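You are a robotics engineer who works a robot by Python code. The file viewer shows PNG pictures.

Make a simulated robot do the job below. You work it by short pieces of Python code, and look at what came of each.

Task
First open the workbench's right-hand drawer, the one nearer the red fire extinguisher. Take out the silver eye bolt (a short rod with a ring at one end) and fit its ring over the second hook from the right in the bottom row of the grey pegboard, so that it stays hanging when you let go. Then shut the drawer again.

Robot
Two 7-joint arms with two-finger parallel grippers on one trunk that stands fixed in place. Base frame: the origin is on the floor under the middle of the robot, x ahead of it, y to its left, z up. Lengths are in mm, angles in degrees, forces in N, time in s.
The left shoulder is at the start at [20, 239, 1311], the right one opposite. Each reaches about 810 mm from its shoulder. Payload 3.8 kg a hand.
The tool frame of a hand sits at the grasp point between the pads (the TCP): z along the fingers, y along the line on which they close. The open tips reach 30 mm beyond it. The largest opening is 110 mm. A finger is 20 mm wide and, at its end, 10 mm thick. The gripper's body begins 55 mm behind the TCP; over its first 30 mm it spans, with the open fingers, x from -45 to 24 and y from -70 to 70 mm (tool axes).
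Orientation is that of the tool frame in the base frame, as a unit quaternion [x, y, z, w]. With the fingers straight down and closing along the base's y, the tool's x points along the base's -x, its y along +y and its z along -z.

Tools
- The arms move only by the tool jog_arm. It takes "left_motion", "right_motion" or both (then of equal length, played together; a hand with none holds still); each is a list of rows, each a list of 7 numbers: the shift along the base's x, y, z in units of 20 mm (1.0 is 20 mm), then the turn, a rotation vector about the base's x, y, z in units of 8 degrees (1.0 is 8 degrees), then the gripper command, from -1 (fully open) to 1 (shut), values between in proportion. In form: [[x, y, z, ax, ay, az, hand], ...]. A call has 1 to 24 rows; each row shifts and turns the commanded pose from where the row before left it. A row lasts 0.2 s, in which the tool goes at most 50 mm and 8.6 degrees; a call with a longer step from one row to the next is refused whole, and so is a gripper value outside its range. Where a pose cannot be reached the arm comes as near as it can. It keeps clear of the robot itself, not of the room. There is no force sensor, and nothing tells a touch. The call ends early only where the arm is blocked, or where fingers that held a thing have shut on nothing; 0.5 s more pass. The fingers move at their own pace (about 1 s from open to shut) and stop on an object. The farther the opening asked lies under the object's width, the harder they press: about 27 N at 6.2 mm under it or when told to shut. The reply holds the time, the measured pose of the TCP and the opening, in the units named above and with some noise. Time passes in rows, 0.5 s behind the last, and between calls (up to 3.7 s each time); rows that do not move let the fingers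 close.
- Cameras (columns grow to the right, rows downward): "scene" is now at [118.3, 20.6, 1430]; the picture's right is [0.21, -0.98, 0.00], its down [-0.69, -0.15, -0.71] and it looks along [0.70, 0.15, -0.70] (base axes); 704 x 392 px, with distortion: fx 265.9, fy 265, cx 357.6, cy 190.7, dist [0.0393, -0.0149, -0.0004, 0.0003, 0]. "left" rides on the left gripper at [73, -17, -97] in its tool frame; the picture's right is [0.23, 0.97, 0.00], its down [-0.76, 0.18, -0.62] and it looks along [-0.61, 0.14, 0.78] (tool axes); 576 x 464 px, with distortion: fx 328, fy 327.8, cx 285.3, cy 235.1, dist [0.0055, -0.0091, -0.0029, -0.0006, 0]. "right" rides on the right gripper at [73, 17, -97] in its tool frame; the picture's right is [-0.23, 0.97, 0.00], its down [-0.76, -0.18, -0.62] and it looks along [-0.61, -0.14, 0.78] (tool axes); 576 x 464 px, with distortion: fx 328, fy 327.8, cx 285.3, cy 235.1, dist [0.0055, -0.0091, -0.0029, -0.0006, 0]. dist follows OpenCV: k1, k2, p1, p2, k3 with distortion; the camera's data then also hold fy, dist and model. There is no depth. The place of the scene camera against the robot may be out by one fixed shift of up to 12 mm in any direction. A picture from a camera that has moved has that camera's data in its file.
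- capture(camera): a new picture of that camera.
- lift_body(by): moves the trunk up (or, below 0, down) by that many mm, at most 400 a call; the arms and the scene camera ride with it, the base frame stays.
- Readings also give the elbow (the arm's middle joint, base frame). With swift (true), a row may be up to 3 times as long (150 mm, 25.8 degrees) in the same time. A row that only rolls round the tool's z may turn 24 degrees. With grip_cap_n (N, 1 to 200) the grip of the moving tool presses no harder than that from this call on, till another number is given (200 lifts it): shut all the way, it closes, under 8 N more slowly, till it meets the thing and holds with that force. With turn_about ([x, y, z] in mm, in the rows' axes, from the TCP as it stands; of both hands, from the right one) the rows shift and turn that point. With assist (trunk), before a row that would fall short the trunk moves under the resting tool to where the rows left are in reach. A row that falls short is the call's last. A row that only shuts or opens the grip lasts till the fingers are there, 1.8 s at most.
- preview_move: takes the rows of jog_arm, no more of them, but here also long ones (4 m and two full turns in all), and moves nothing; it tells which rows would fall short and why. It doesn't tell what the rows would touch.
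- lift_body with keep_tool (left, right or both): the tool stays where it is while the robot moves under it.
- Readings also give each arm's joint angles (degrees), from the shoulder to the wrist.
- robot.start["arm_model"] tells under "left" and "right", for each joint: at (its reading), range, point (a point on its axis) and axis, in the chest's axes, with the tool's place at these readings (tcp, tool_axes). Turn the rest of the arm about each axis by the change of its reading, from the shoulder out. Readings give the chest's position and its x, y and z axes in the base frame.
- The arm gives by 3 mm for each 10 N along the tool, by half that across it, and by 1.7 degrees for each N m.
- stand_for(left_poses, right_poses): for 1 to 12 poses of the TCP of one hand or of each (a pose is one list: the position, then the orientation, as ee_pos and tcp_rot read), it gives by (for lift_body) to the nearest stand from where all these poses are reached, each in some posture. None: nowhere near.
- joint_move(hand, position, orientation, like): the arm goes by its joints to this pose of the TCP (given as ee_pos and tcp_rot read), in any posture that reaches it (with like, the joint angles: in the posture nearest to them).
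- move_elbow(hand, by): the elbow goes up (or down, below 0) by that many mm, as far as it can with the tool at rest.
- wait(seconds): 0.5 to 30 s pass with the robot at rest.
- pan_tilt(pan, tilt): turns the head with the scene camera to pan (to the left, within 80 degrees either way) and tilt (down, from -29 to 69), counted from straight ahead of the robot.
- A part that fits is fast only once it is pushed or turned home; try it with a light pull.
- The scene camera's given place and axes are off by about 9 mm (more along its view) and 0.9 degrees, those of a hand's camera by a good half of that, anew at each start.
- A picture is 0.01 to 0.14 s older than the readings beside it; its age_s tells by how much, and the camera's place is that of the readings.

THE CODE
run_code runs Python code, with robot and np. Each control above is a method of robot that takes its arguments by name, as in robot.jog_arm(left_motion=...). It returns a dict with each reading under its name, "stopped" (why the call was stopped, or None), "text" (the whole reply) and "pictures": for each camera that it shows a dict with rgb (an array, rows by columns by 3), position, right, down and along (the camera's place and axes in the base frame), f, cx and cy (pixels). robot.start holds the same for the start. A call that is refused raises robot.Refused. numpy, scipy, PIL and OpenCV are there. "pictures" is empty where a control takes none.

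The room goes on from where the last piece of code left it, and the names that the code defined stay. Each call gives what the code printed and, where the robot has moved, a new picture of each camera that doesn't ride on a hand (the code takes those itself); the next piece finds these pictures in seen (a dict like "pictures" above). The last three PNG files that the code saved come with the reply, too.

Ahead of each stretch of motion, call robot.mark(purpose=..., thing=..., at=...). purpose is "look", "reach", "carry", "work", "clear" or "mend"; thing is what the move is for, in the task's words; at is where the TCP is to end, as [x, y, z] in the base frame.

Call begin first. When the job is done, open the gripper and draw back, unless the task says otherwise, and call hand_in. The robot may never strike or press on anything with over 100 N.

Request:
begin()

```text
The code runs in /workdir/runs/start0.
t: 0.0
left_ee_pos: [389.4, 247.5, 1557.4]
left_tcp_rot: [-0.001, 1.0, 0.0, -0.001]
left_opening: 109.9
left_joint angles: [161.1, 18.7, -141.8, 57.4, -29.0, 115.2, -159.2]
left_elbow: [142.6, 328.3, 1599.0]
right_ee_pos: [353.9, -47.5, 1503.0]
right_tcp_rot: [0.0, 1.0, 0.001, 0.0]
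right_opening: 109.7
right_joint angles: [137.5, 12.9, -87.6, 70.1, -47.6, 115.2, -111.9]
right_elbow: [236.4, -282.5, 1548.6]
trunk travel left (down, up): [-407.0, 163.0]
chest position: [0.2, -0.0, 1310.6]
chest axes: [[1.0, 0.0, 0.0], [0.0, 1.0, 0.0], [0.0, 0.0, 1.0]]
head pan, tilt: [12.0, 44.5]
at 0 s; pictures: scene
```

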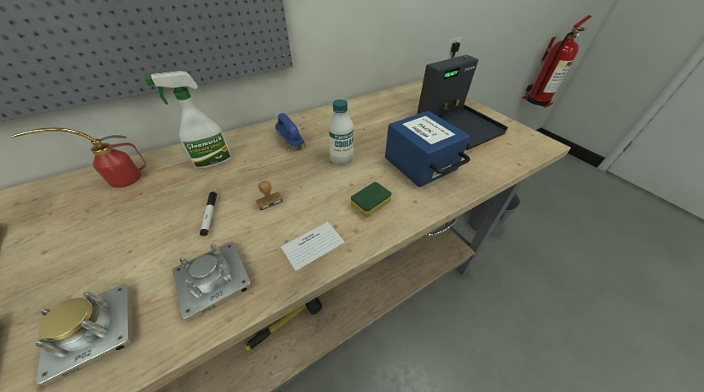

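```python
import cv2, json
from PIL import Image
s=robot.start
for k,v in s.items():
    if k!='pictures': print(k, v)
p=s['pictures']['scene']
print({k:v for k,v in p.items() if k!='rgb'})
def save(p,name,scale=2,crop=None):
    im=p['rgb'] if isinstance(p,dict) else p
    if crop is not None:
        x0,y0,x1,y1=crop; im=im[y0:y1,x0:x1]
    im=cv2.resize(np.ascontiguousarray(im),None,fx=scale,fy=scale,interpolation=cv2.INTER_CUBIC)
    Image.fromarray(im).save(name)
save(p,'s0.png',2.5)
```

```text
stopped None
text t: 0.0
left_ee_pos: [389.4, 247.5, 1557.4]
left_tcp_rot: [-0.001, 1.0, 0.0, -0.001]
left_opening: 109.9
left_joint angles: [161.1, 18.7, -141.8, 57.4, -29.0, 115.2, -159.2]
left_elbow: [142.6, 328.3, 1599.0]
right_ee_pos: [353.9, -47.5, 1503.0]
right_tcp_rot: [0.0, 1.0, 0.001, 0.0]
right_opening: 109.7
right_joint angles: [137.5, 12.9, -87.6, 70.1, -47.6, 115.2, -111.9]
right_elbow: [236.4, -282.5, 1548.6]
trunk travel left (down, up): [-407.0, 163.0]
chest position: [0.2, -0.0, 1310.6]
chest axes: [[1.0, 0.0, 0.0], [0.0, 1.0, 0.0], [0.0, 0.0, 1.0]]
head pan, tilt: [12.0, 44.5]
t 0.0
left_ee_pos [389.4, 247.5, 1557.4]
left_tcp_rot [-0.001, 1.0, 0.0, -0.001]
left_opening 109.9
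left_joint angles [161.1, 18.7, -141.8, 57.4, -29.0, 115.2, -159.2]
left_elbow [142.6, 328.3, 1599.0]
right_ee_pos [353.9, -47.5, 1503.0]
right_tcp_rot [0.0, 1.0, 0.001, 0.0]
right_opening 109.7
right_joint angles [137.5, 12.9, -87.6, 70.1, -47.6, 115.2, -111.9]
right_elbow [236.4, -282.5, 1548.6]
trunk travel left (down, up) [-407.0, 163.0]
chest position [0.2, -0.0, 1310.6]
chest axes [[1.0, 0.0, 0.0], [0.0, 1.0, 0.0], [0.0, 0.0, 1.0]]
head pan, tilt [12.0, 44.5]
arm_model {'left': {'at': [161.11, 18.74, -141.84, 57.43, -29.0, 115.16, -159.21], 'range': [[-66.0, 170.0], [-23.0, 147.0], [-147.0, 147.0], [2.0, 144.0], [-164.0, 164.0], [-115.0, 115.0], [-172.0, 172.0]], 'point': [[20.0, 169.8, 0.0], [20.0, 238.8, 0.0], [49.6, 269.9, 86.7], [142.7, 325.1, 286.9], [218.1, 311.9, 350.9], [389.3, 247.1, 437.1], [389.4, 247.1, 382.1]], 'axis': [[0.0, -1.0, 0.0], [-0.9462, 0.0, 0.3237], [-0.3065, -0.3212, -0.896], [0.5028, 0.7447, -0.439], [-0.8462, 0.3201, -0.4261], [0.354, 0.9352, -0.0004], [-0.0007, 0.0007, 1.0]], 'slides': [False, False, False, False, False, False, False], 'tcp': [389.5, 247.0, 247.1], 'tool_axes': [[-1.0, -0.0009, -0.0007], [-0.0009, 1.0, -0.0007], [0.0007, -0.0007, -1.0]]}, 'right': {'at': [137.47, 12.88, -87.62, 70.08, -47.62, 115.16, -111.88], 'range': [[-66.0, 170.0], [-23.0, 147.0], [-147.0, 147.0], [2.0, 144.0], [-164.0, 164.0], [-115.0, 115.0], [-172.0, 172.0]], 'point': [[20.0, -169.8, 0.0], [20.0, -238.8, 0.0], [83.7, -260.4, 69.5], [236.0, -281.9, 237.3], [285.2, -217.9, 295.9], [353.5, -48.0, 382.0], [353.5, -47.9, 327.0]], 'axis': [[0.0, -1.0, 0.0], [0.7369, 0.0, -0.676], [0.659, -0.2229, 0.7184], [-0.7425, -0.0405, 0.6686], [0.3373, 0.8398, 0.4255], [-0.928, 0.3727, 0.0001], [0.0001, 0.0004, -1.0]], 'slides': [False, False, False, False, False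, False, False], 'tcp': [353.5, -47.9, 192.0], 'tool_axes': [[-1.0, 0.0001, -0.0001], [0.0001, 1.0, 0.0004], [0.0001, 0.0004, -1.0]]}}
{'position': array([ 118.3,   20.6, 1430. ]), 'right': array([ 0.2073, -0.9783,  0.    ]), 'down': array([-0.6851, -0.1452, -0.7138]), 'along': array([ 0.6983,  0.148 , -0.7003]), 'f': 265.9, 'cx': 357.6, 'cy': 190.7, 'fy': 265.0, 'dist': array([ 0.0393, -0.0149, -0.0004,  0.0003,  0.    ]), 'model': 'radial', 'age_s': 0.037}
at 0 s; pictures: s0.png
```

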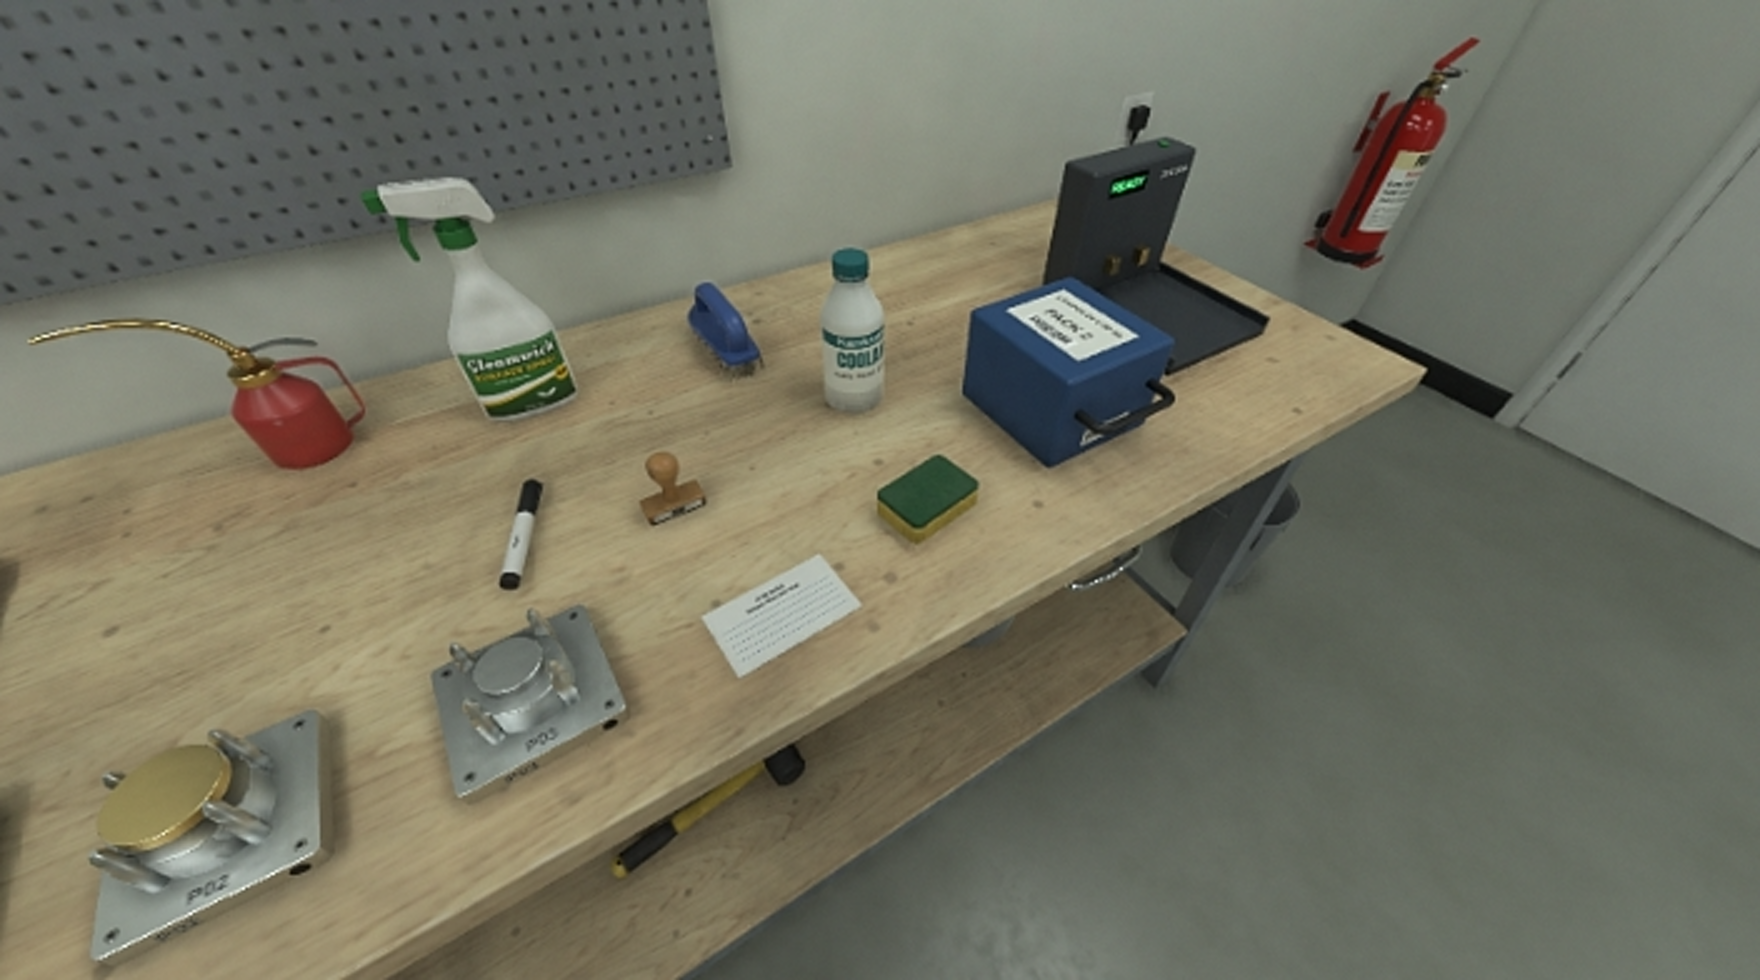

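```python
l0=robot.capture(camera='left'); r0=robot.capture(camera='right')
print(l0['text'])
pl0=l0['pictures']['left']; pr0=r0['pictures']['right']; ps0=s['pictures']['scene']
for p in (pl0,pr0): print({k:v for k,v in p.items() if k!='rgb'})
save(pl0,'l0.png',2); save(pr0,'r0.png',2)
```

```text
taken
{'position': array([ 317.2,  230.8, 1655.6]), 'right': array([-0.229 ,  0.9734, -0.002 ]), 'down': array([0.7606, 0.1802, 0.6237]), 'along': array([ 0.6075,  0.1413, -0.7816]), 'f': 328.0, 'cx': 285.3, 'cy': 235.1, 'fy': 327.8, 'dist': array([ 0.0055, -0.0091, -0.0029, -0.0006,  0.    ]), 'model': 'radial', 'age_s': 0.036}
{'position': array([ 280.7,  -30.5, 1599.2]), 'right': array([0.2253, 0.9743, 0.001 ]), 'down': array([ 0.7615, -0.1767,  0.6235]), 'along': array([ 0.6077, -0.1397, -0.7818]), 'f': 328.0, 'cx': 285.3, 'cy': 235.1, 'fy': 327.8, 'dist': array([ 0.0055, -0.0091, -0.0029, -0.0006,  0.    ]), 'model': 'radial', 'age_s': 0.044}
at 0 s; pictures: l0.png, r0.png
```

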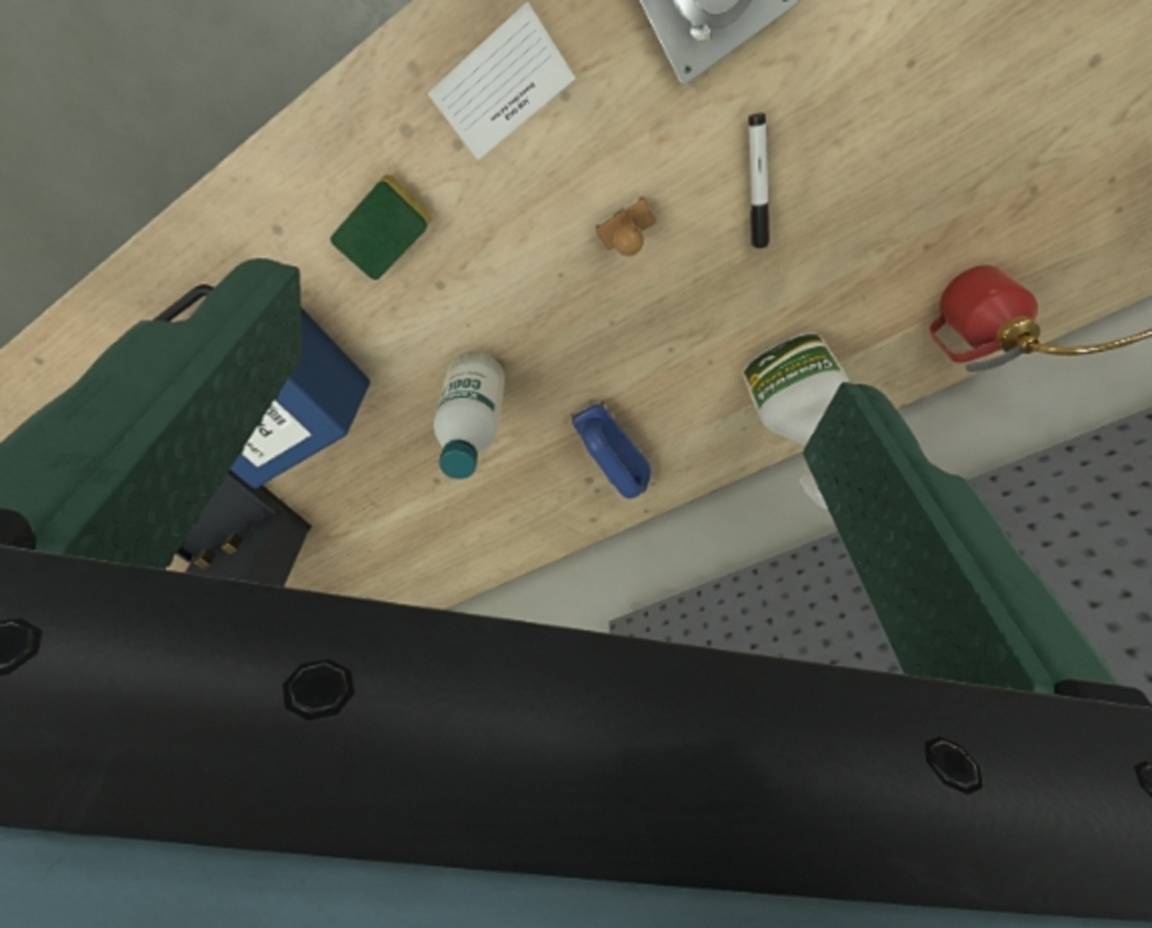

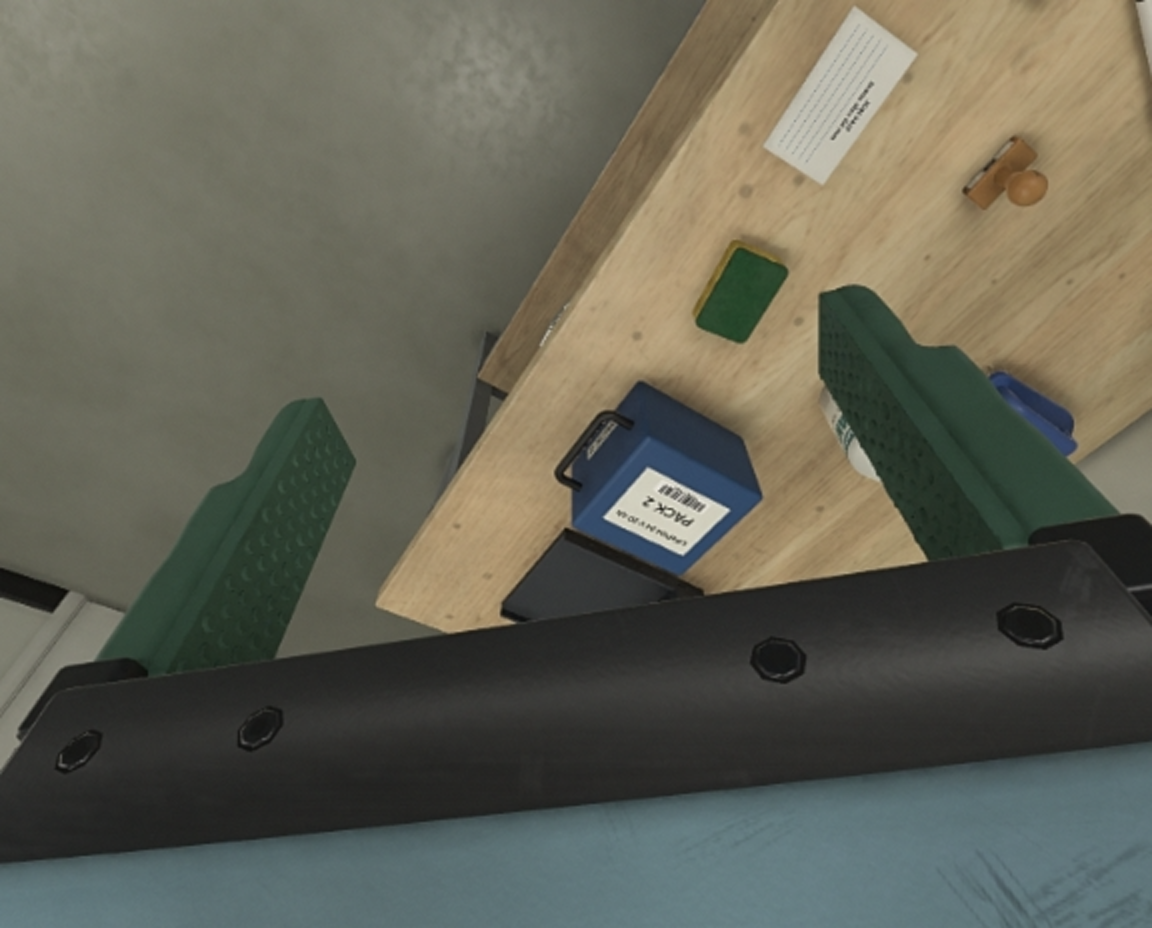

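```python
from scipy.spatial.transform import Rotation as R
np.set_printoptions(precision=2,suppress=True,linewidth=150)
def Kof(p): return np.array([[p['f'],0,p['cx']],[0,p.get('fy',p['f']),p['cy']],[0,0,1.]])
def Rof(p): return np.array([p['right'],p['down'],p['along']],float).T
def ray(p,u,v):
    n=cv2.undistortPoints(np.array([[[u,v]]],float),Kof(p),np.array(p['dist'],float))[0,0]
    d=Rof(p)@np.array([n[0],n[1],1.]); return np.array(p['position'],float), d/np.linalg.norm(d)
def proj(p,X):
    X=np.atleast_2d(np.array(X,float)); Xc=(X-np.array(p['position']))@Rof(p)
    uv,_=cv2.projectPoints(Xc,np.zeros(3),np.zeros(3),Kof(p),np.array(p['dist'],float)); return uv[:,0]
def tri(*obs):
    A=np.zeros((3,3));b=np.zeros(3);rs=[]
    for p,u,v in obs:
        o,d=ray(p,u,v); M=np.eye(3)-np.outer(d,d); A+=M;b+=M@o;rs.append((o,M))
    X=np.linalg.solve(A,b); return X,[round(float(np.linalg.norm(M@(X-o))),1) for o,M in rs]
def onz(p,u,v,z):
    o,d=ray(p,u,v); return o+d*(z-o[2])/d[2]
def un(u,v,sc,x0=0,y0=0): return (x0+(u+.5)/sc-.5, y0+(v+.5)/sc-.5)
pts={'c1':((820,556),(478,158),(823,184)),'c2':((861,604),(429,95),(765,147)),'c3':((740,676),(527,3),(855,7)),'c4':((702,619),(576,77),(917,55))}
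for k,(a,b,c) in pts.items():
    print(k,tri((ps0,*un(*a,2.5)),(pl0,*un(*b,2)),(pr0,*un(*c,2))), tri((pl0,*un(*b,2)),(pr0,*un(*c,2))))
print(tri((ps0,*un(1427,370,2.5)),(pr0,*un(376,603,2))))
robot.mark(purpose='look',thing='grey pegboard',at=s['right_ee_pos'])
r=robot.pan_tilt(pan=40,tilt=10); print(r['text'])
ps1=robot.capture(camera='scene')['pictures']['scene']; save(ps1,'s1.png',2.5)
```

```text
c1 (array([513.05, 175.49, 910.76]), [4.7, 3.1, 5.6]) (array([514.22, 173.33, 909.84]), [3.9, 3.9])
c2 (array([465.88, 120.75, 911.7 ]), [5.6, 3.0, 5.5]) (array([466.9 , 118.07, 911.97]), [3.3, 3.3])
c3 (array([370.62, 200.92, 916.92]), [6.0, 3.0, 6.8]) (array([372.26, 198.84, 910.98]), [4.1, 4.1])
c4 (array([418.89, 257.73, 912.42]), [5.5, 4.0, 7.5]) (array([420.97, 256.55, 905.34]), [5.2, 5.2])
(array([1065.84, -559.45,  857.  ]), [2.7, 2.7])
t: 1.4
left_ee_pos: [389.4, 247.5, 1557.4]
left_tcp_rot: [-0.001, 1.0, 0.0, -0.001]
left_opening: 109.9
left_joint angles: [161.1, 18.7, -141.8, 57.4, -29.0, 115.2, -159.2]
left_elbow: [142.6, 328.3, 1599.0]
right_ee_pos: [353.9, -47.5, 1503.0]
right_tcp_rot: [0.0, 1.0, 0.001, 0.0]
right_opening: 109.7
right_joint angles: [137.5, 12.9, -87.6, 70.1, -47.6, 115.2, -111.9]
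right_elbow: [236.4, -282.5, 1548.6]
trunk travel left (down, up): [-407.0, 163.0]
chest position: [0.2, -0.0, 1310.6]
chest axes: [[1.0, 0.0, 0.0], [0.0, 1.0, 0.0], [0.0, 0.0, 1.0]]
head pan, tilt: [39.9, 10.0]
at 1 s; pictures: scene, s1.png
```

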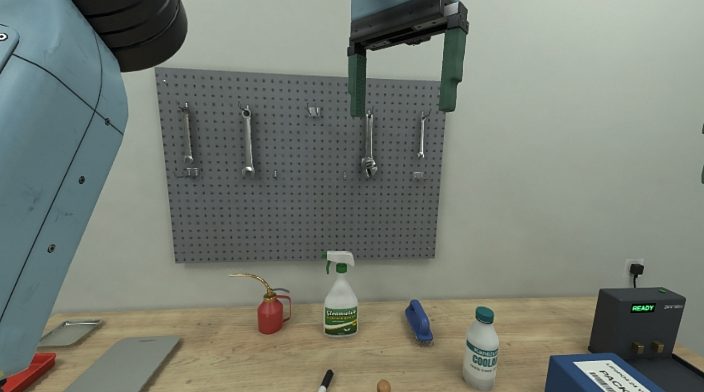

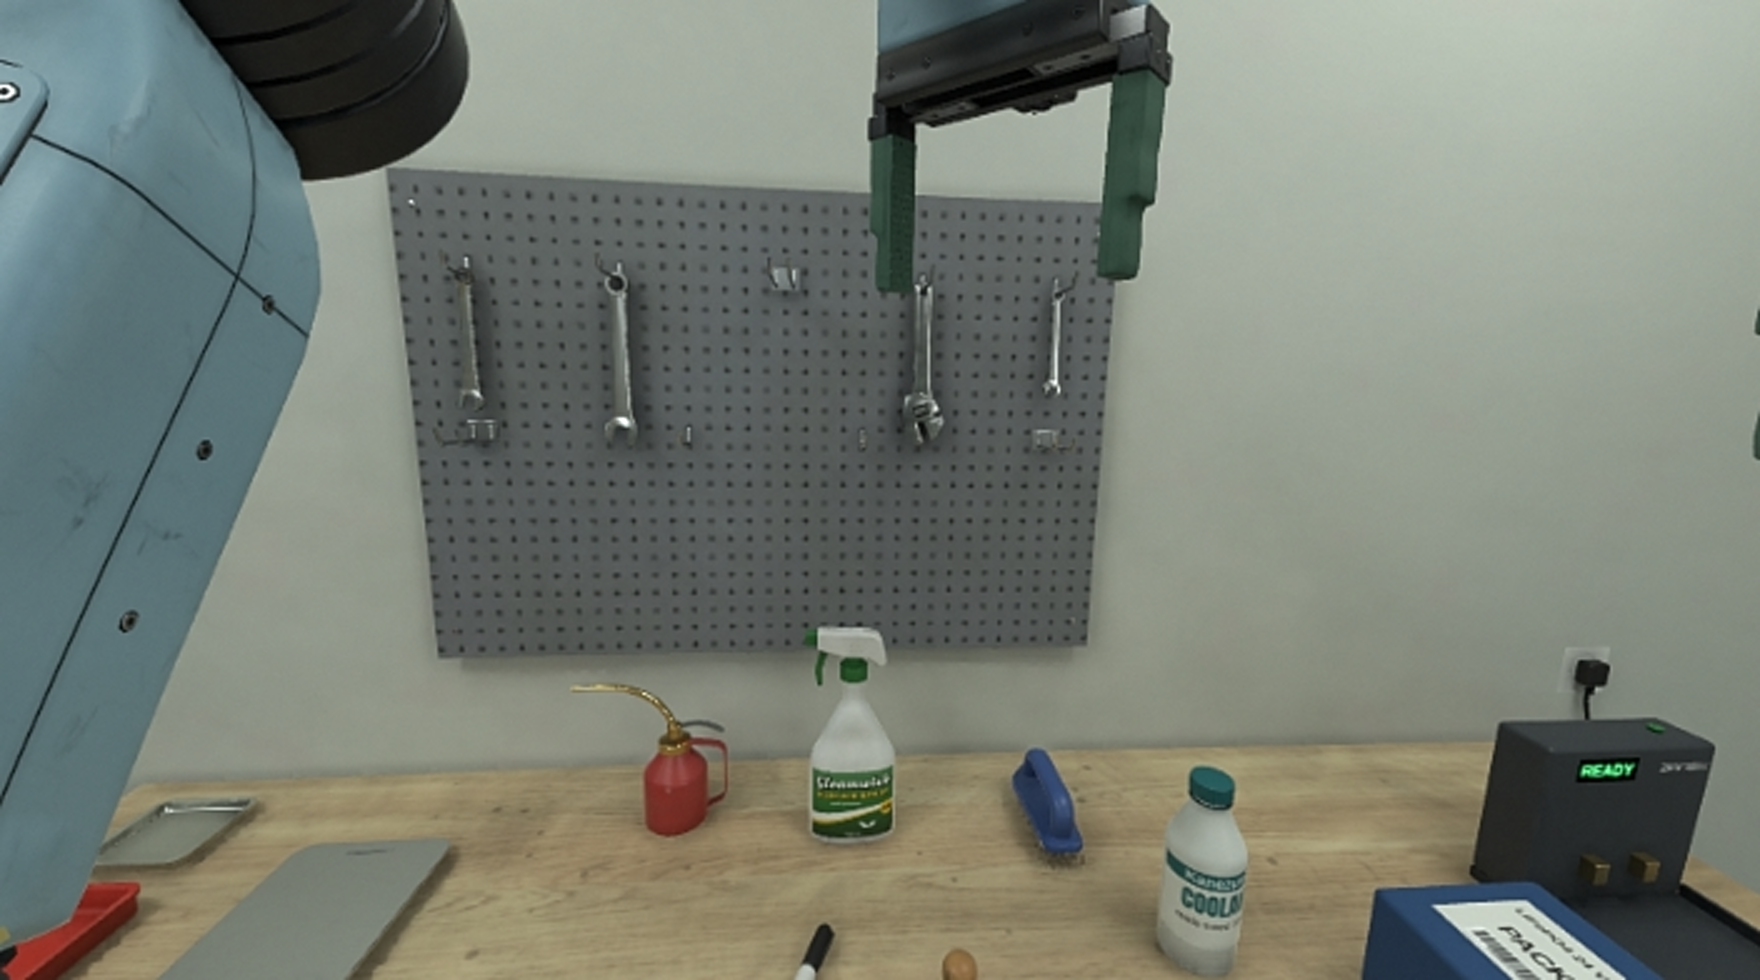

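```python
save(ps1,'s1c.png',6,(160,90,450,200))
print({k:v for k,v in ps1.items() if k!='rgb'})
for z in (900,910):
  print('z',z)
  # front edge (top)
  for p,uv,sc in [(pl0,(0,346),2),(pl0,(410,0),2),(pr0,(376,603),2),(pr0,(777,0),2),(ps0,(1427,370),2.5),(ps0,(310,978),2.5)]:
    print(onz(p,*un(*uv,sc),z))
  print('back')
  for p,uv,sc in [(pl0,(450,609),2),(pl0,(1150,297),2),(ps0,(0,475),2.5),(ps0,(1055,200),2.5),(ps1,(135,785),2.5),(ps1,(1490,742),2.5)]:
    print(onz(p,*un(*uv,sc),z))
print('board corner',tri((ps0,*un(731,167,2.5)),(ps1,*un(1087,645,2.5)),(pl0,*un(609,620,2))))
save(ps0,'s0c.png',8,(400,190,530,280))
save(pr0,'r0c.png',8,(240,120,320,200))
```

```text
{'position': array([ 111. ,   75.3, 1497.2]), 'right': array([ 0.64, -0.77,  0.  ]), 'down': array([-0.13, -0.11, -0.98]), 'along': array([ 0.76,  0.63, -0.17]), 'f': 265.9, 'cx': 357.6, 'cy': 190.7, 'fy': 265.0, 'dist': array([ 0.04, -0.01, -0.  ,  0.  ,  0.  ]), 'model': 'radial', 'age_s': 0.042}
z 900
[ 876.36 -391.58  900.  ]
[391.83  92.23 900.  ]
[1021.13 -526.33  900.  ]
[357.6  135.64 900.  ]
[ 994.17 -518.47  900.  ]
[124.73 401.19 900.  ]
back
[1260.21  230.36  900.  ]
[480.77 992.27 900.  ]
[ 442.75 1111.25  900.  ]
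[1472.64  -12.79  900.  ]
[  89.92 1457.39  900.  ]
[1462.27  -12.45  900.  ]
z 910
[ 868.96 -383.35  910.  ]
[390.84  94.06 910.  ]
[1010.54 -519.23  910.  ]
[356.5  133.26 910.  ]
[ 977.64 -508.3   910.  ]
[124.61 394.01 910.  ]
back
[1247.73  230.36  910.  ]
[478.61 982.19 910.  ]
[ 436.63 1090.67  910.  ]
[1447.08  -12.16  910.  ]
[  90.27 1434.25  910.  ]
[1439.64  -10.99  910.  ]
board corner (array([ 997.45,  442.33, 1089.23]), [8.2, 8.2, 0.1])
at 1 s; pictures: s1c.png, s0c.png, r0c.png
```

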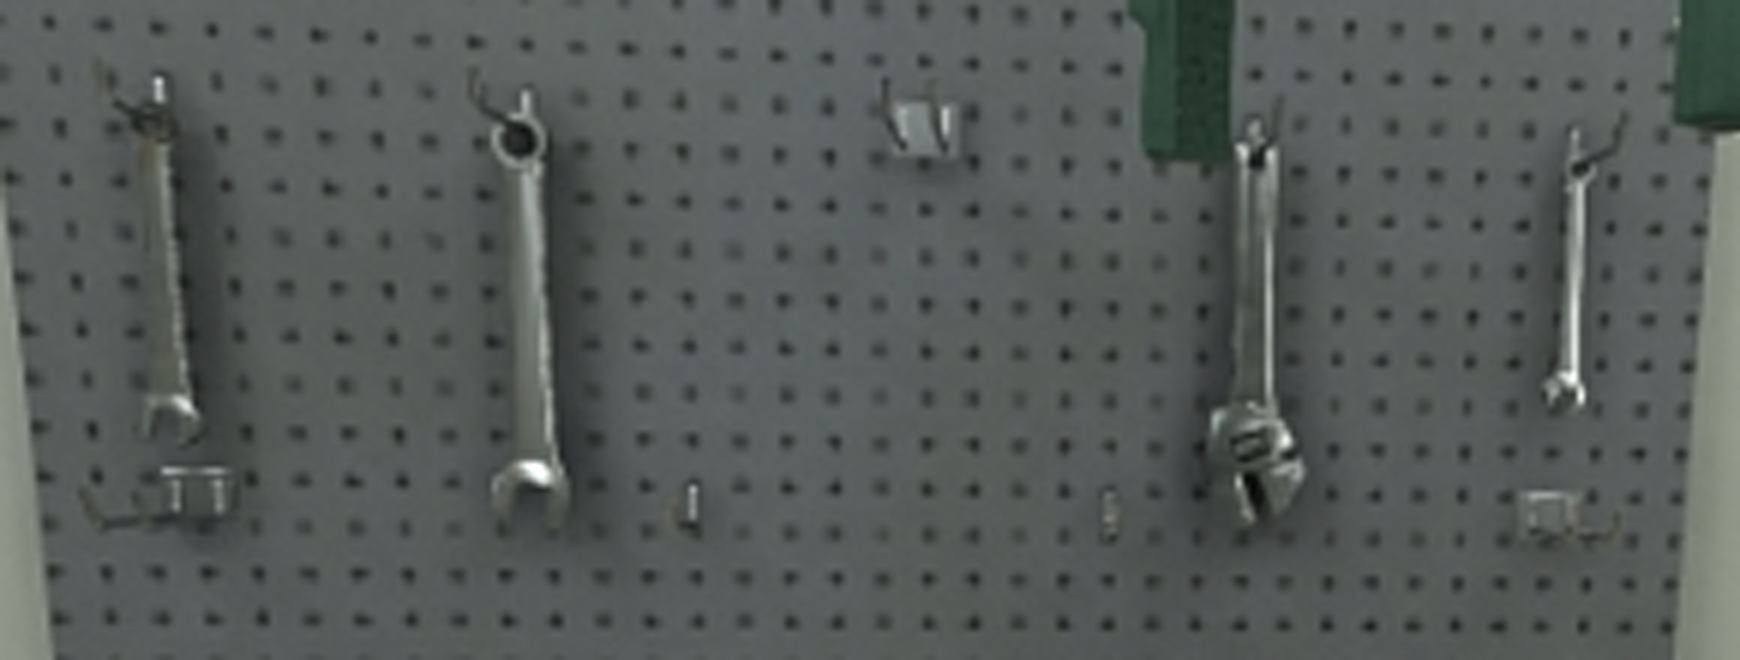

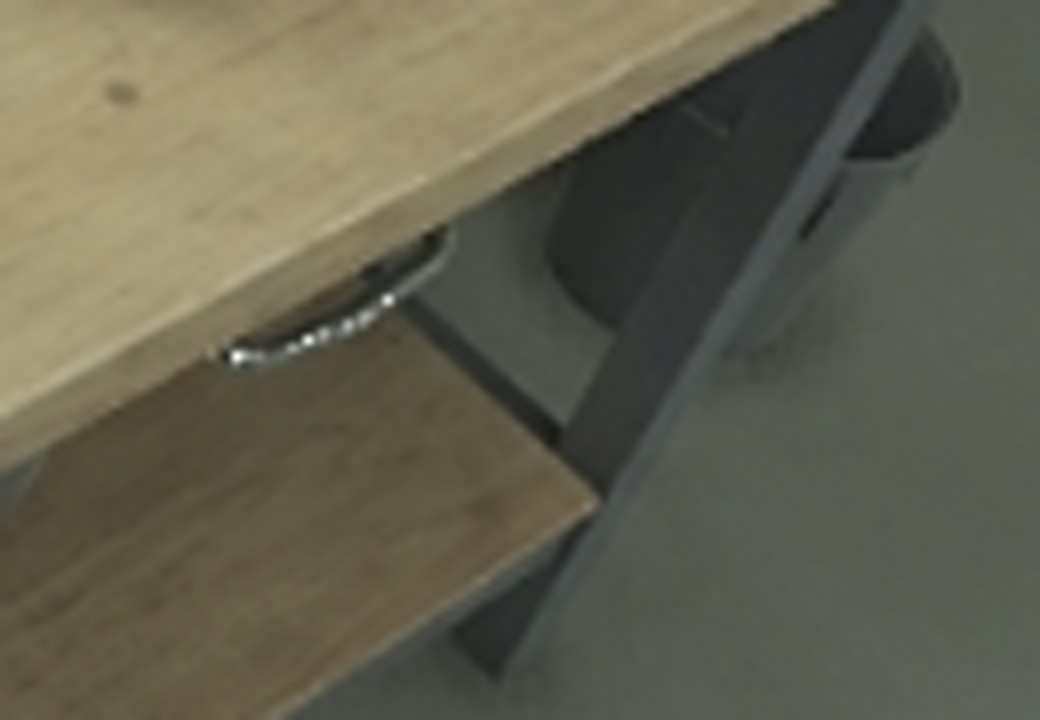

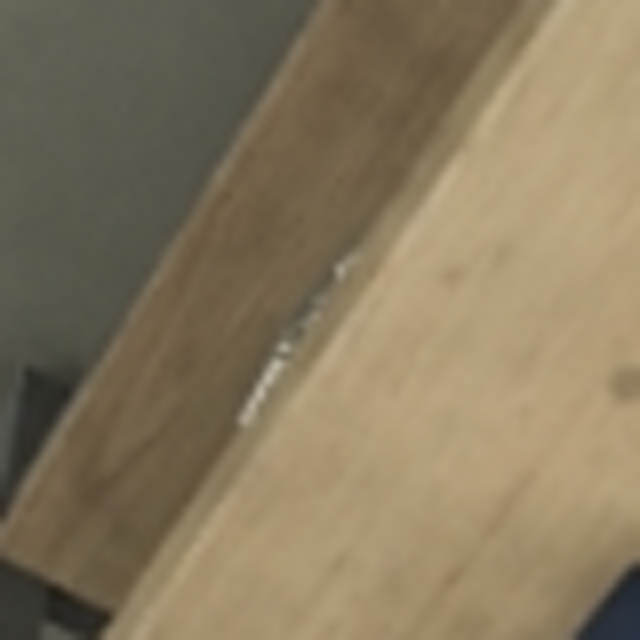

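```python
c45=np.sqrt(.5)
N=np.array([c45,c45,0]);T=np.array([c45,-c45,0]);Z=np.array([0,0,1.])
def B(X): X=np.array(X,float); return np.array([X@T,X@N,X@Z]).T
def W(t,n,z): return t*T+n*N+z*Z
X,e=tri((ps0,*un(345,325,8,400,190)),(pr0,*un(285,345,8,240,120))); print(X,B(X),e)
def onn(p,u,v,n):
    o,d=ray(p,u,v); return o+d*(n-o@N)/(d@N)
for n in (1000,1020,1040):
    print(n,[B(onn(ps1,*un(*uv,2.5),n)) for uv in [(387,168),(439,658),(1087,645),(1120,204),(863,438)]])
# average several frames
def cap(cam,n=1):
    ps=[robot.capture(camera=cam)['pictures'][cam] for _ in range(n)]
    p=dict(ps[-1]); p['rgb']=np.clip(np.mean([q['rgb'].astype(float) for q in ps],0)+.5,0,255).astype(np.uint8)
    for k in ('position','right','down','along'): p[k]=np.mean([q[k] for q in ps],0)
    return p
ps1=cap('scene',4); save(ps1,'s1c.png',10,(260,150,440,200))
AM=s['arm_model']
def fk(side,q,full=False):
    m=AM[side]; Rm=np.eye(3); tr=np.zeros(3); P=[];Ax=[]
    for i in range(7):
        a=np.array(m['axis'][i]);a=a/np.linalg.norm(a); p=np.array(m['point'][i])
        P.append(Rm@p+tr);Ax.append(Rm@a)
        Ri=R.from_rotvec(a*np.radians(q[i]-m['at'][i])).as_matrix()
        tr=Rm@(p-Ri@p)+tr; Rm=Rm@Ri
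    tcp=Rm@np.array(m['tcp'])+tr; Rt=Rm@np.array(m['tool_axes']).T
    return (tcp,Rt,np.array(P),np.array(Ax)) if full else (tcp,Rt)
for sd in ('left','right'):
    o=fk(sd,[0]*7,True); print(sd,*o,sep='\n')
```

```text
[ 691.21 -146.92  731.05] [592.65 384.88 731.05] [7.2, 7.2]
1000 [array([-476.8 , 1000.  , 1709.83]), array([-489.84, 1000.  , 1114.04]), array([ 377.14, 1000.  , 1095.34]), array([ 388.12, 1000.  , 1690.83]), array([  60.36, 1000.  , 1396.36])]
1020 [array([-488.37, 1020.  , 1714.73]), array([-501.71, 1020.  , 1105.21]), array([ 385.25, 1020.  , 1086.08]), array([ 396.48, 1020.  , 1695.29]), array([  61.17, 1020.  , 1394.04])]
1040 [array([-499.93, 1040.  , 1719.63]), array([-513.57, 1040.  , 1096.39]), array([ 393.35, 1040.  , 1076.83]), array([ 404.84, 1040.  , 1699.75]), array([  61.98, 1040.  , 1391.71])]
left
[  20.15  238.69 -810.03]
[[-1.  0.  0.]
 [ 0.  1. -0.]
 [-0. -0. -1.]]
[[  20.    169.8     0.  ]
 [  20.    238.8     0.  ]
 [  20.06  238.82  -96.75]
 [  49.67  238.76 -322.4 ]
 [  20.12  238.77 -417.7 ]
 [  20.15  238.78 -620.03]
 [  20.12  238.71 -675.03]]
[[ 0. -1.  0.]
 [ 1.  0.  0.]
 [-0.  0.  1.]
 [-0. -1.  0.]
 [-0.  0.  1.]
 [-0. -1.  0.]
 [-0.  0.  1.]]
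right
[  19.93 -238.87 -810.03]
[[-1.  0. -0.]
 [ 0.  1.  0.]
 [ 0.  0. -1.]]
[[  20.   -169.8     0.  ]
 [  20.   -238.8     0.  ]
 [  20.04 -238.84  -96.72]
 [  49.61 -238.81 -322.42]
 [  20.05 -238.86 -417.69]
 [  20.03 -238.8  -620.03]
 [  19.95 -238.83 -675.04]]
[[ 0. -1.  0.]
 [-1.  0.  0.]
 [-0.  0. -1.]
 [-0. -1. -0.]
 [-0.  0. -1.]
 [ 0. -1. -0.]
 [-0.  0. -1.]]
at 1 s; pictures: s1c.png
```

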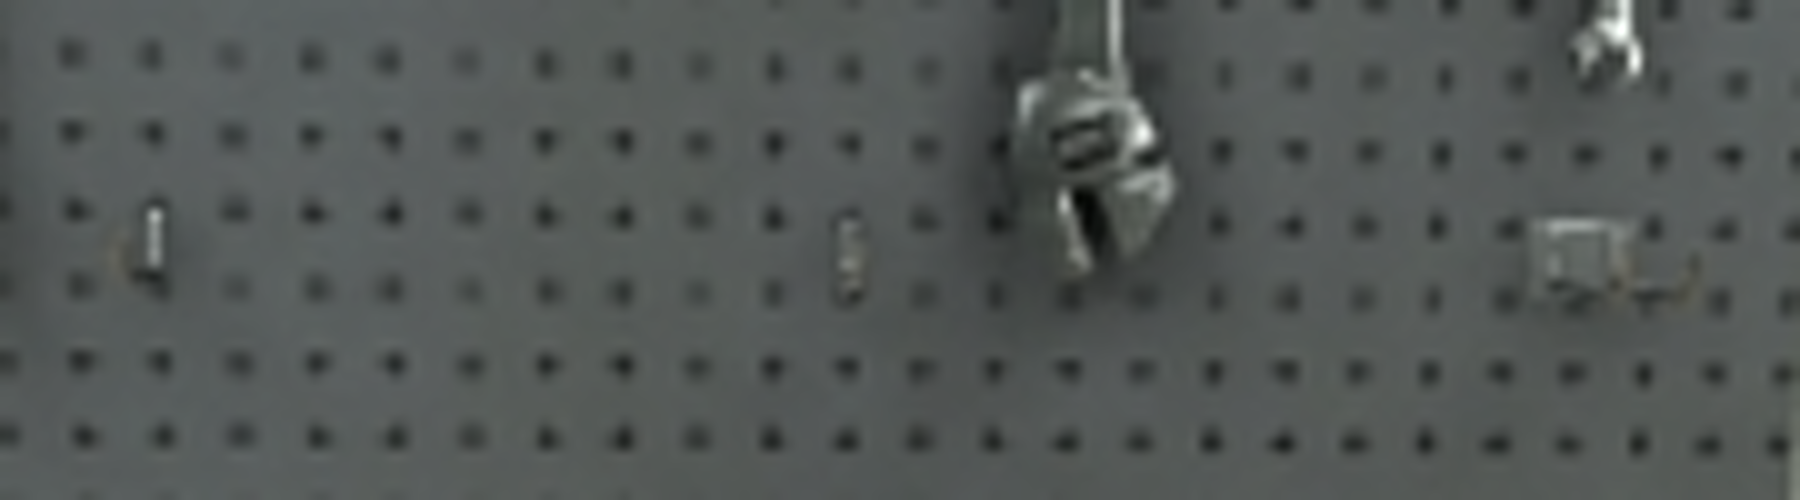

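```python
robot.mark(purpose='reach',thing='right-hand drawer handle',at=[354,-48,1223])
r=robot.lift_body(by=-280); print(r['text'])
ps2=cap('scene',4); save(ps2,'s2.png',2.5)
robot.mark(purpose='look',thing='right-hand drawer',at=r['right_ee_pos'])
r=robot.pan_tilt(pan=-5,tilt=35)
ps3=cap('scene',4); save(ps3,'s3.png',2.5)
pr3=cap('right',2); pl3=cap('left',2); save(pr3,'r3.png',2)
```

```text
t: 5.4
left_ee_pos: [389.9, 247.8, 1278.2]
left_tcp_rot: [-0.001, 1.0, 0.0, 0.0]
left_opening: 109.9
left_joint angles: [161.1, 18.6, -142.0, 57.3, -28.9, 115.2, -159.3]
left_elbow: [140.2, 324.0, 1317.8]
right_ee_pos: [353.2, -47.0, 1223.5]
right_tcp_rot: [0.0, 1.0, 0.001, 0.0]
right_opening: 109.7
right_joint angles: [137.5, 12.8, -87.5, 69.9, -47.7, 115.3, -112.0]
right_elbow: [235.3, -278.9, 1267.8]
trunk travel left (down, up): [-127.0, 443.0]
chest position: [0.2, -0.2, 1030.0]
chest axes: [[1.0, 0.0, 0.0], [0.0, 1.0, -0.0001], [0.0, 0.0001, 1.0]]
head pan, tilt: [39.9, 10.0]
at 7 s; pictures: scene, s2.png, s3.png, r3.png
```

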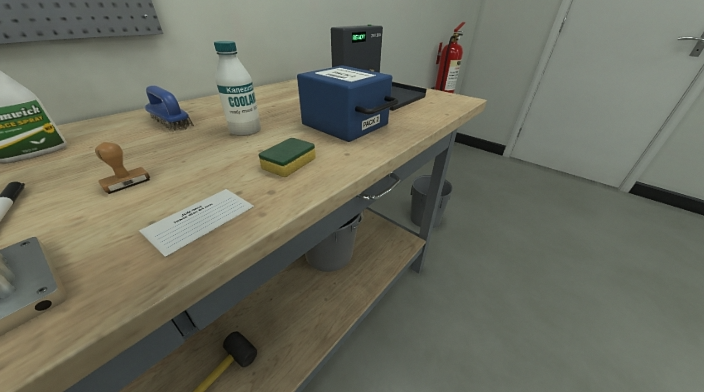

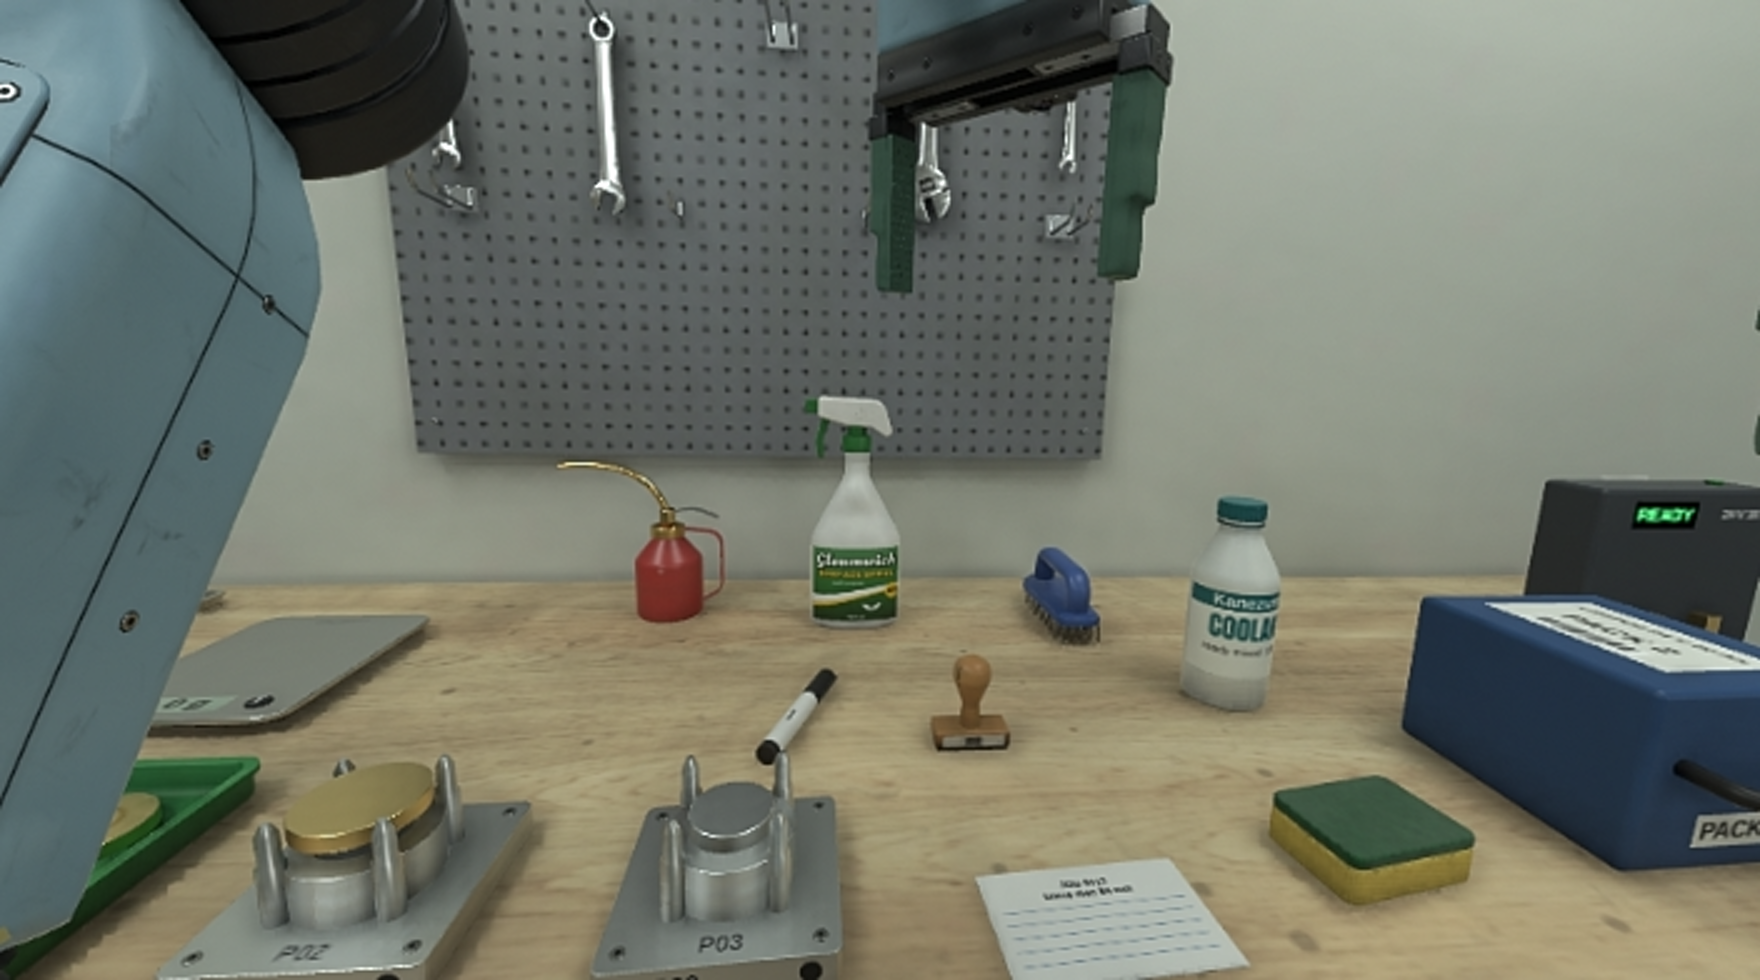

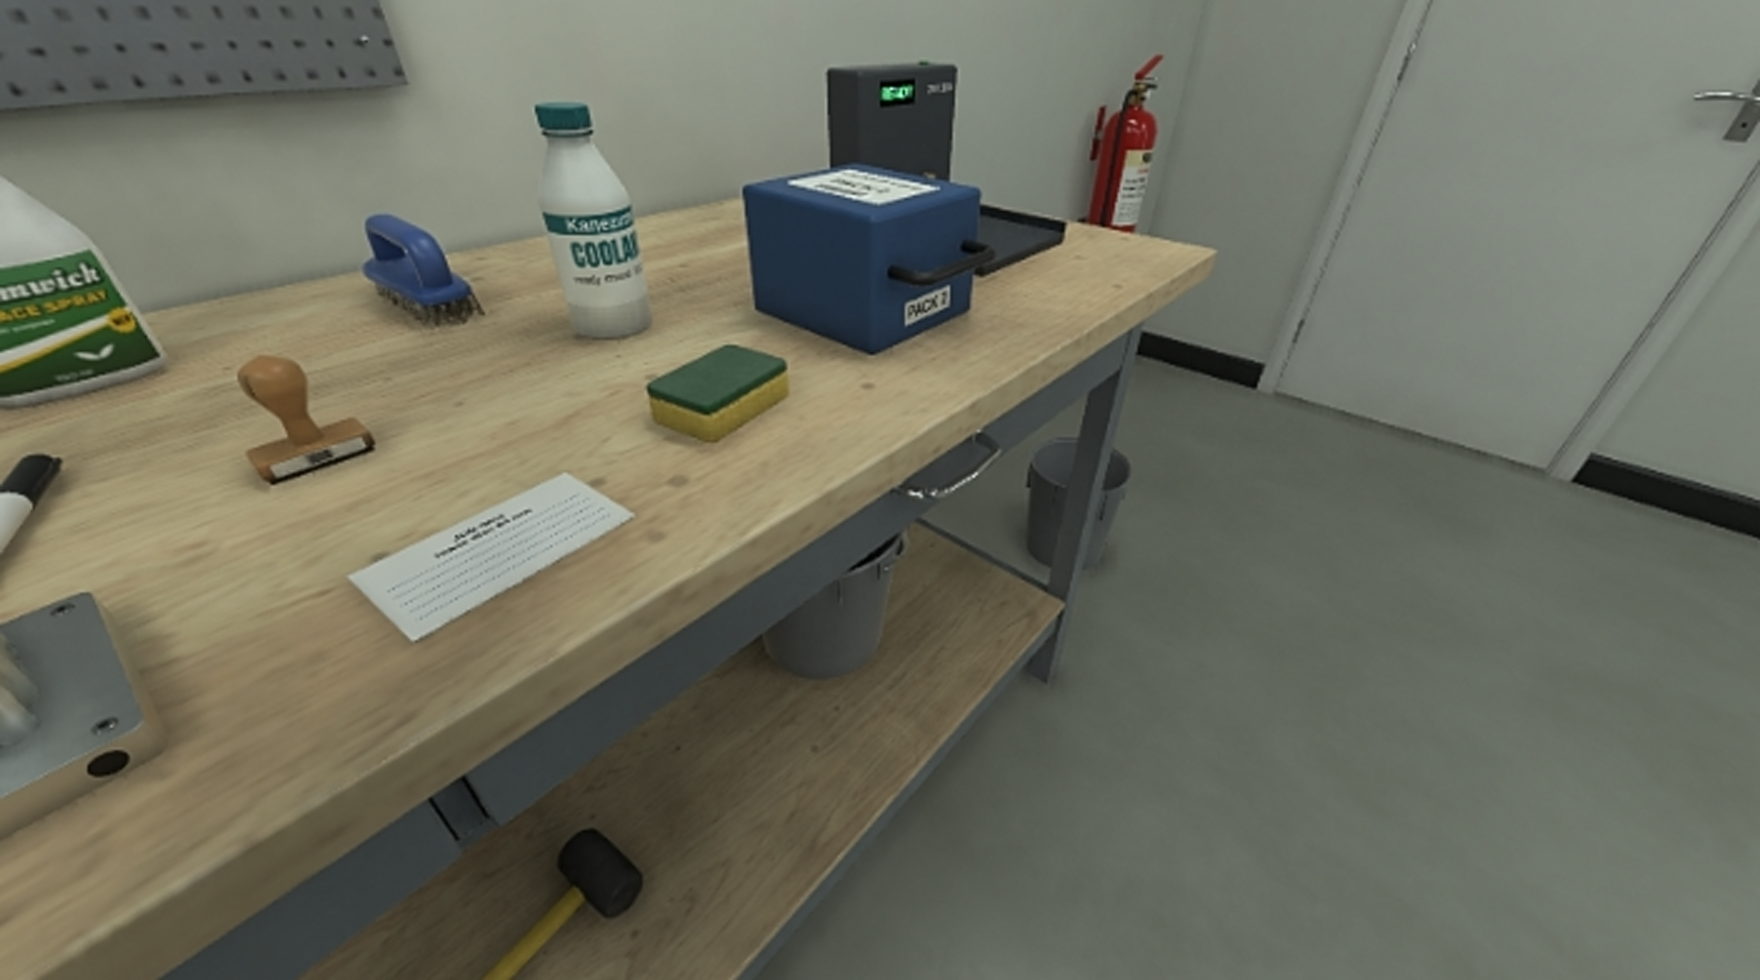

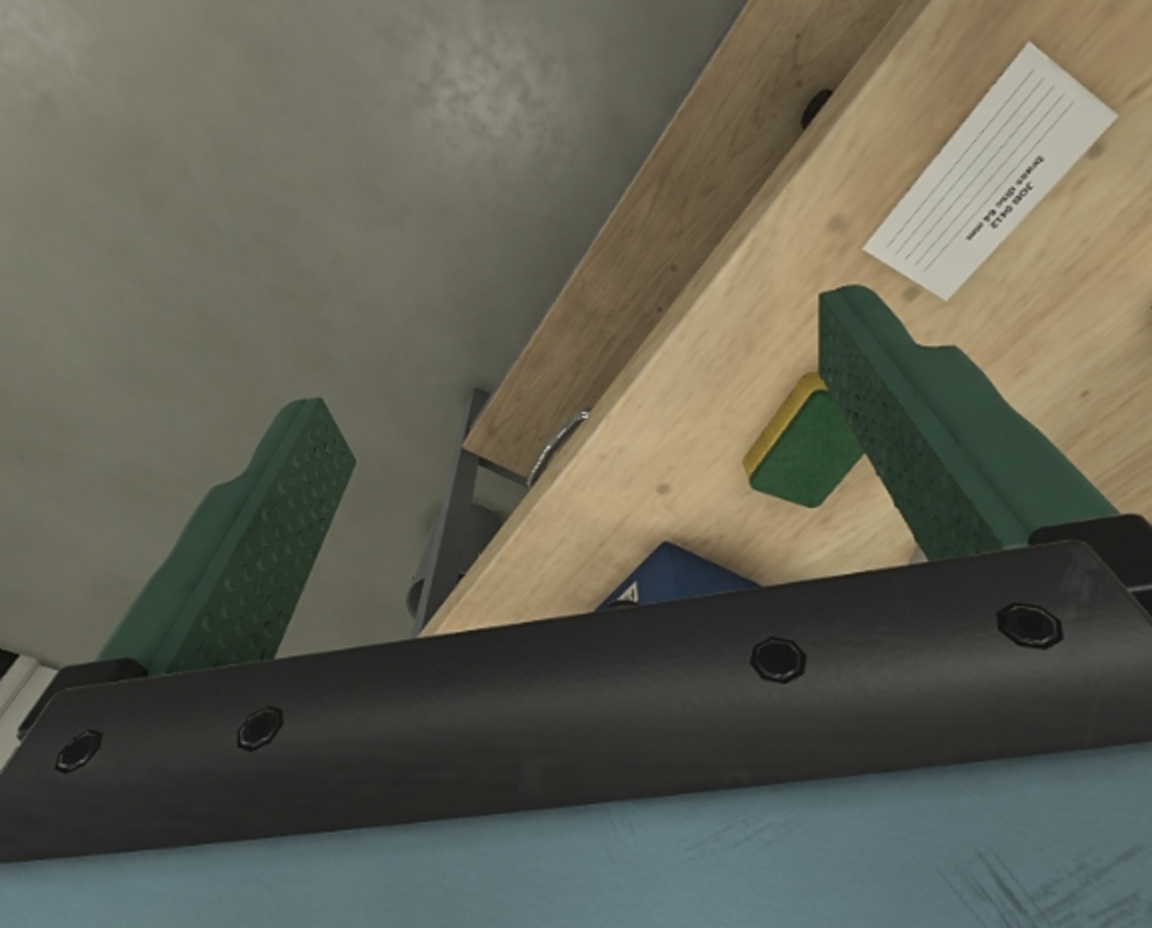

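```python
save(pl3,'l3.png',2)
def rect(p,z=900,t0=-400,t1=1100,n0=300,n1=1050,res=1.0):
    tt,nn=np.meshgrid(np.arange(t0,t1,res),np.arange(n1,n0,-res))
    X=tt[...,None]*T+nn[...,None]*N+z*Z
    Xc=(X.reshape(-1,3)-p['position'])@Rof(p)
    uv=pj(p,Xc).reshape(*tt.shape,2).astype(np.float32)
    uv[(Xc[:,2]<20).reshape(tt.shape)]=-1
    uv[((Xc[:,0]**2+Xc[:,1]**2)>3*Xc[:,2]**2).reshape(tt.shape)]=-1
    return cv2.remap(p['rgb'],uv[...,0],uv[...,1],cv2.INTER_CUBIC),uv
def pj(p,Xc):
    x=Xc[...,0]/Xc[...,2];y=Xc[...,1]/Xc[...,2];k1,k2,p1,p2,k3=p['dist'];r2=x*x+y*y
    g=1+k1*r2+k2*r2*r2
    xd=x*g+2*p1*x*y+p2*(r2+2*x*x); yd=y*g+p1*(r2+2*y*y)+2*p2*x*y
    return np.stack([p['f']*xd+p['cx'],p['fy']*yd+p['cy']],-1)
ims=[rect(p,res=2)[0] for p in (ps0,ps2,ps3,pl0,pl3,pr0)]
Image.fromarray(np.vstack([np.hstack(ims[0:2]),np.hstack(ims[2:4]),np.hstack(ims[4:6])])).save('rect.png')
```

```text
at 7 s; pictures: l3.png, rect.png
```

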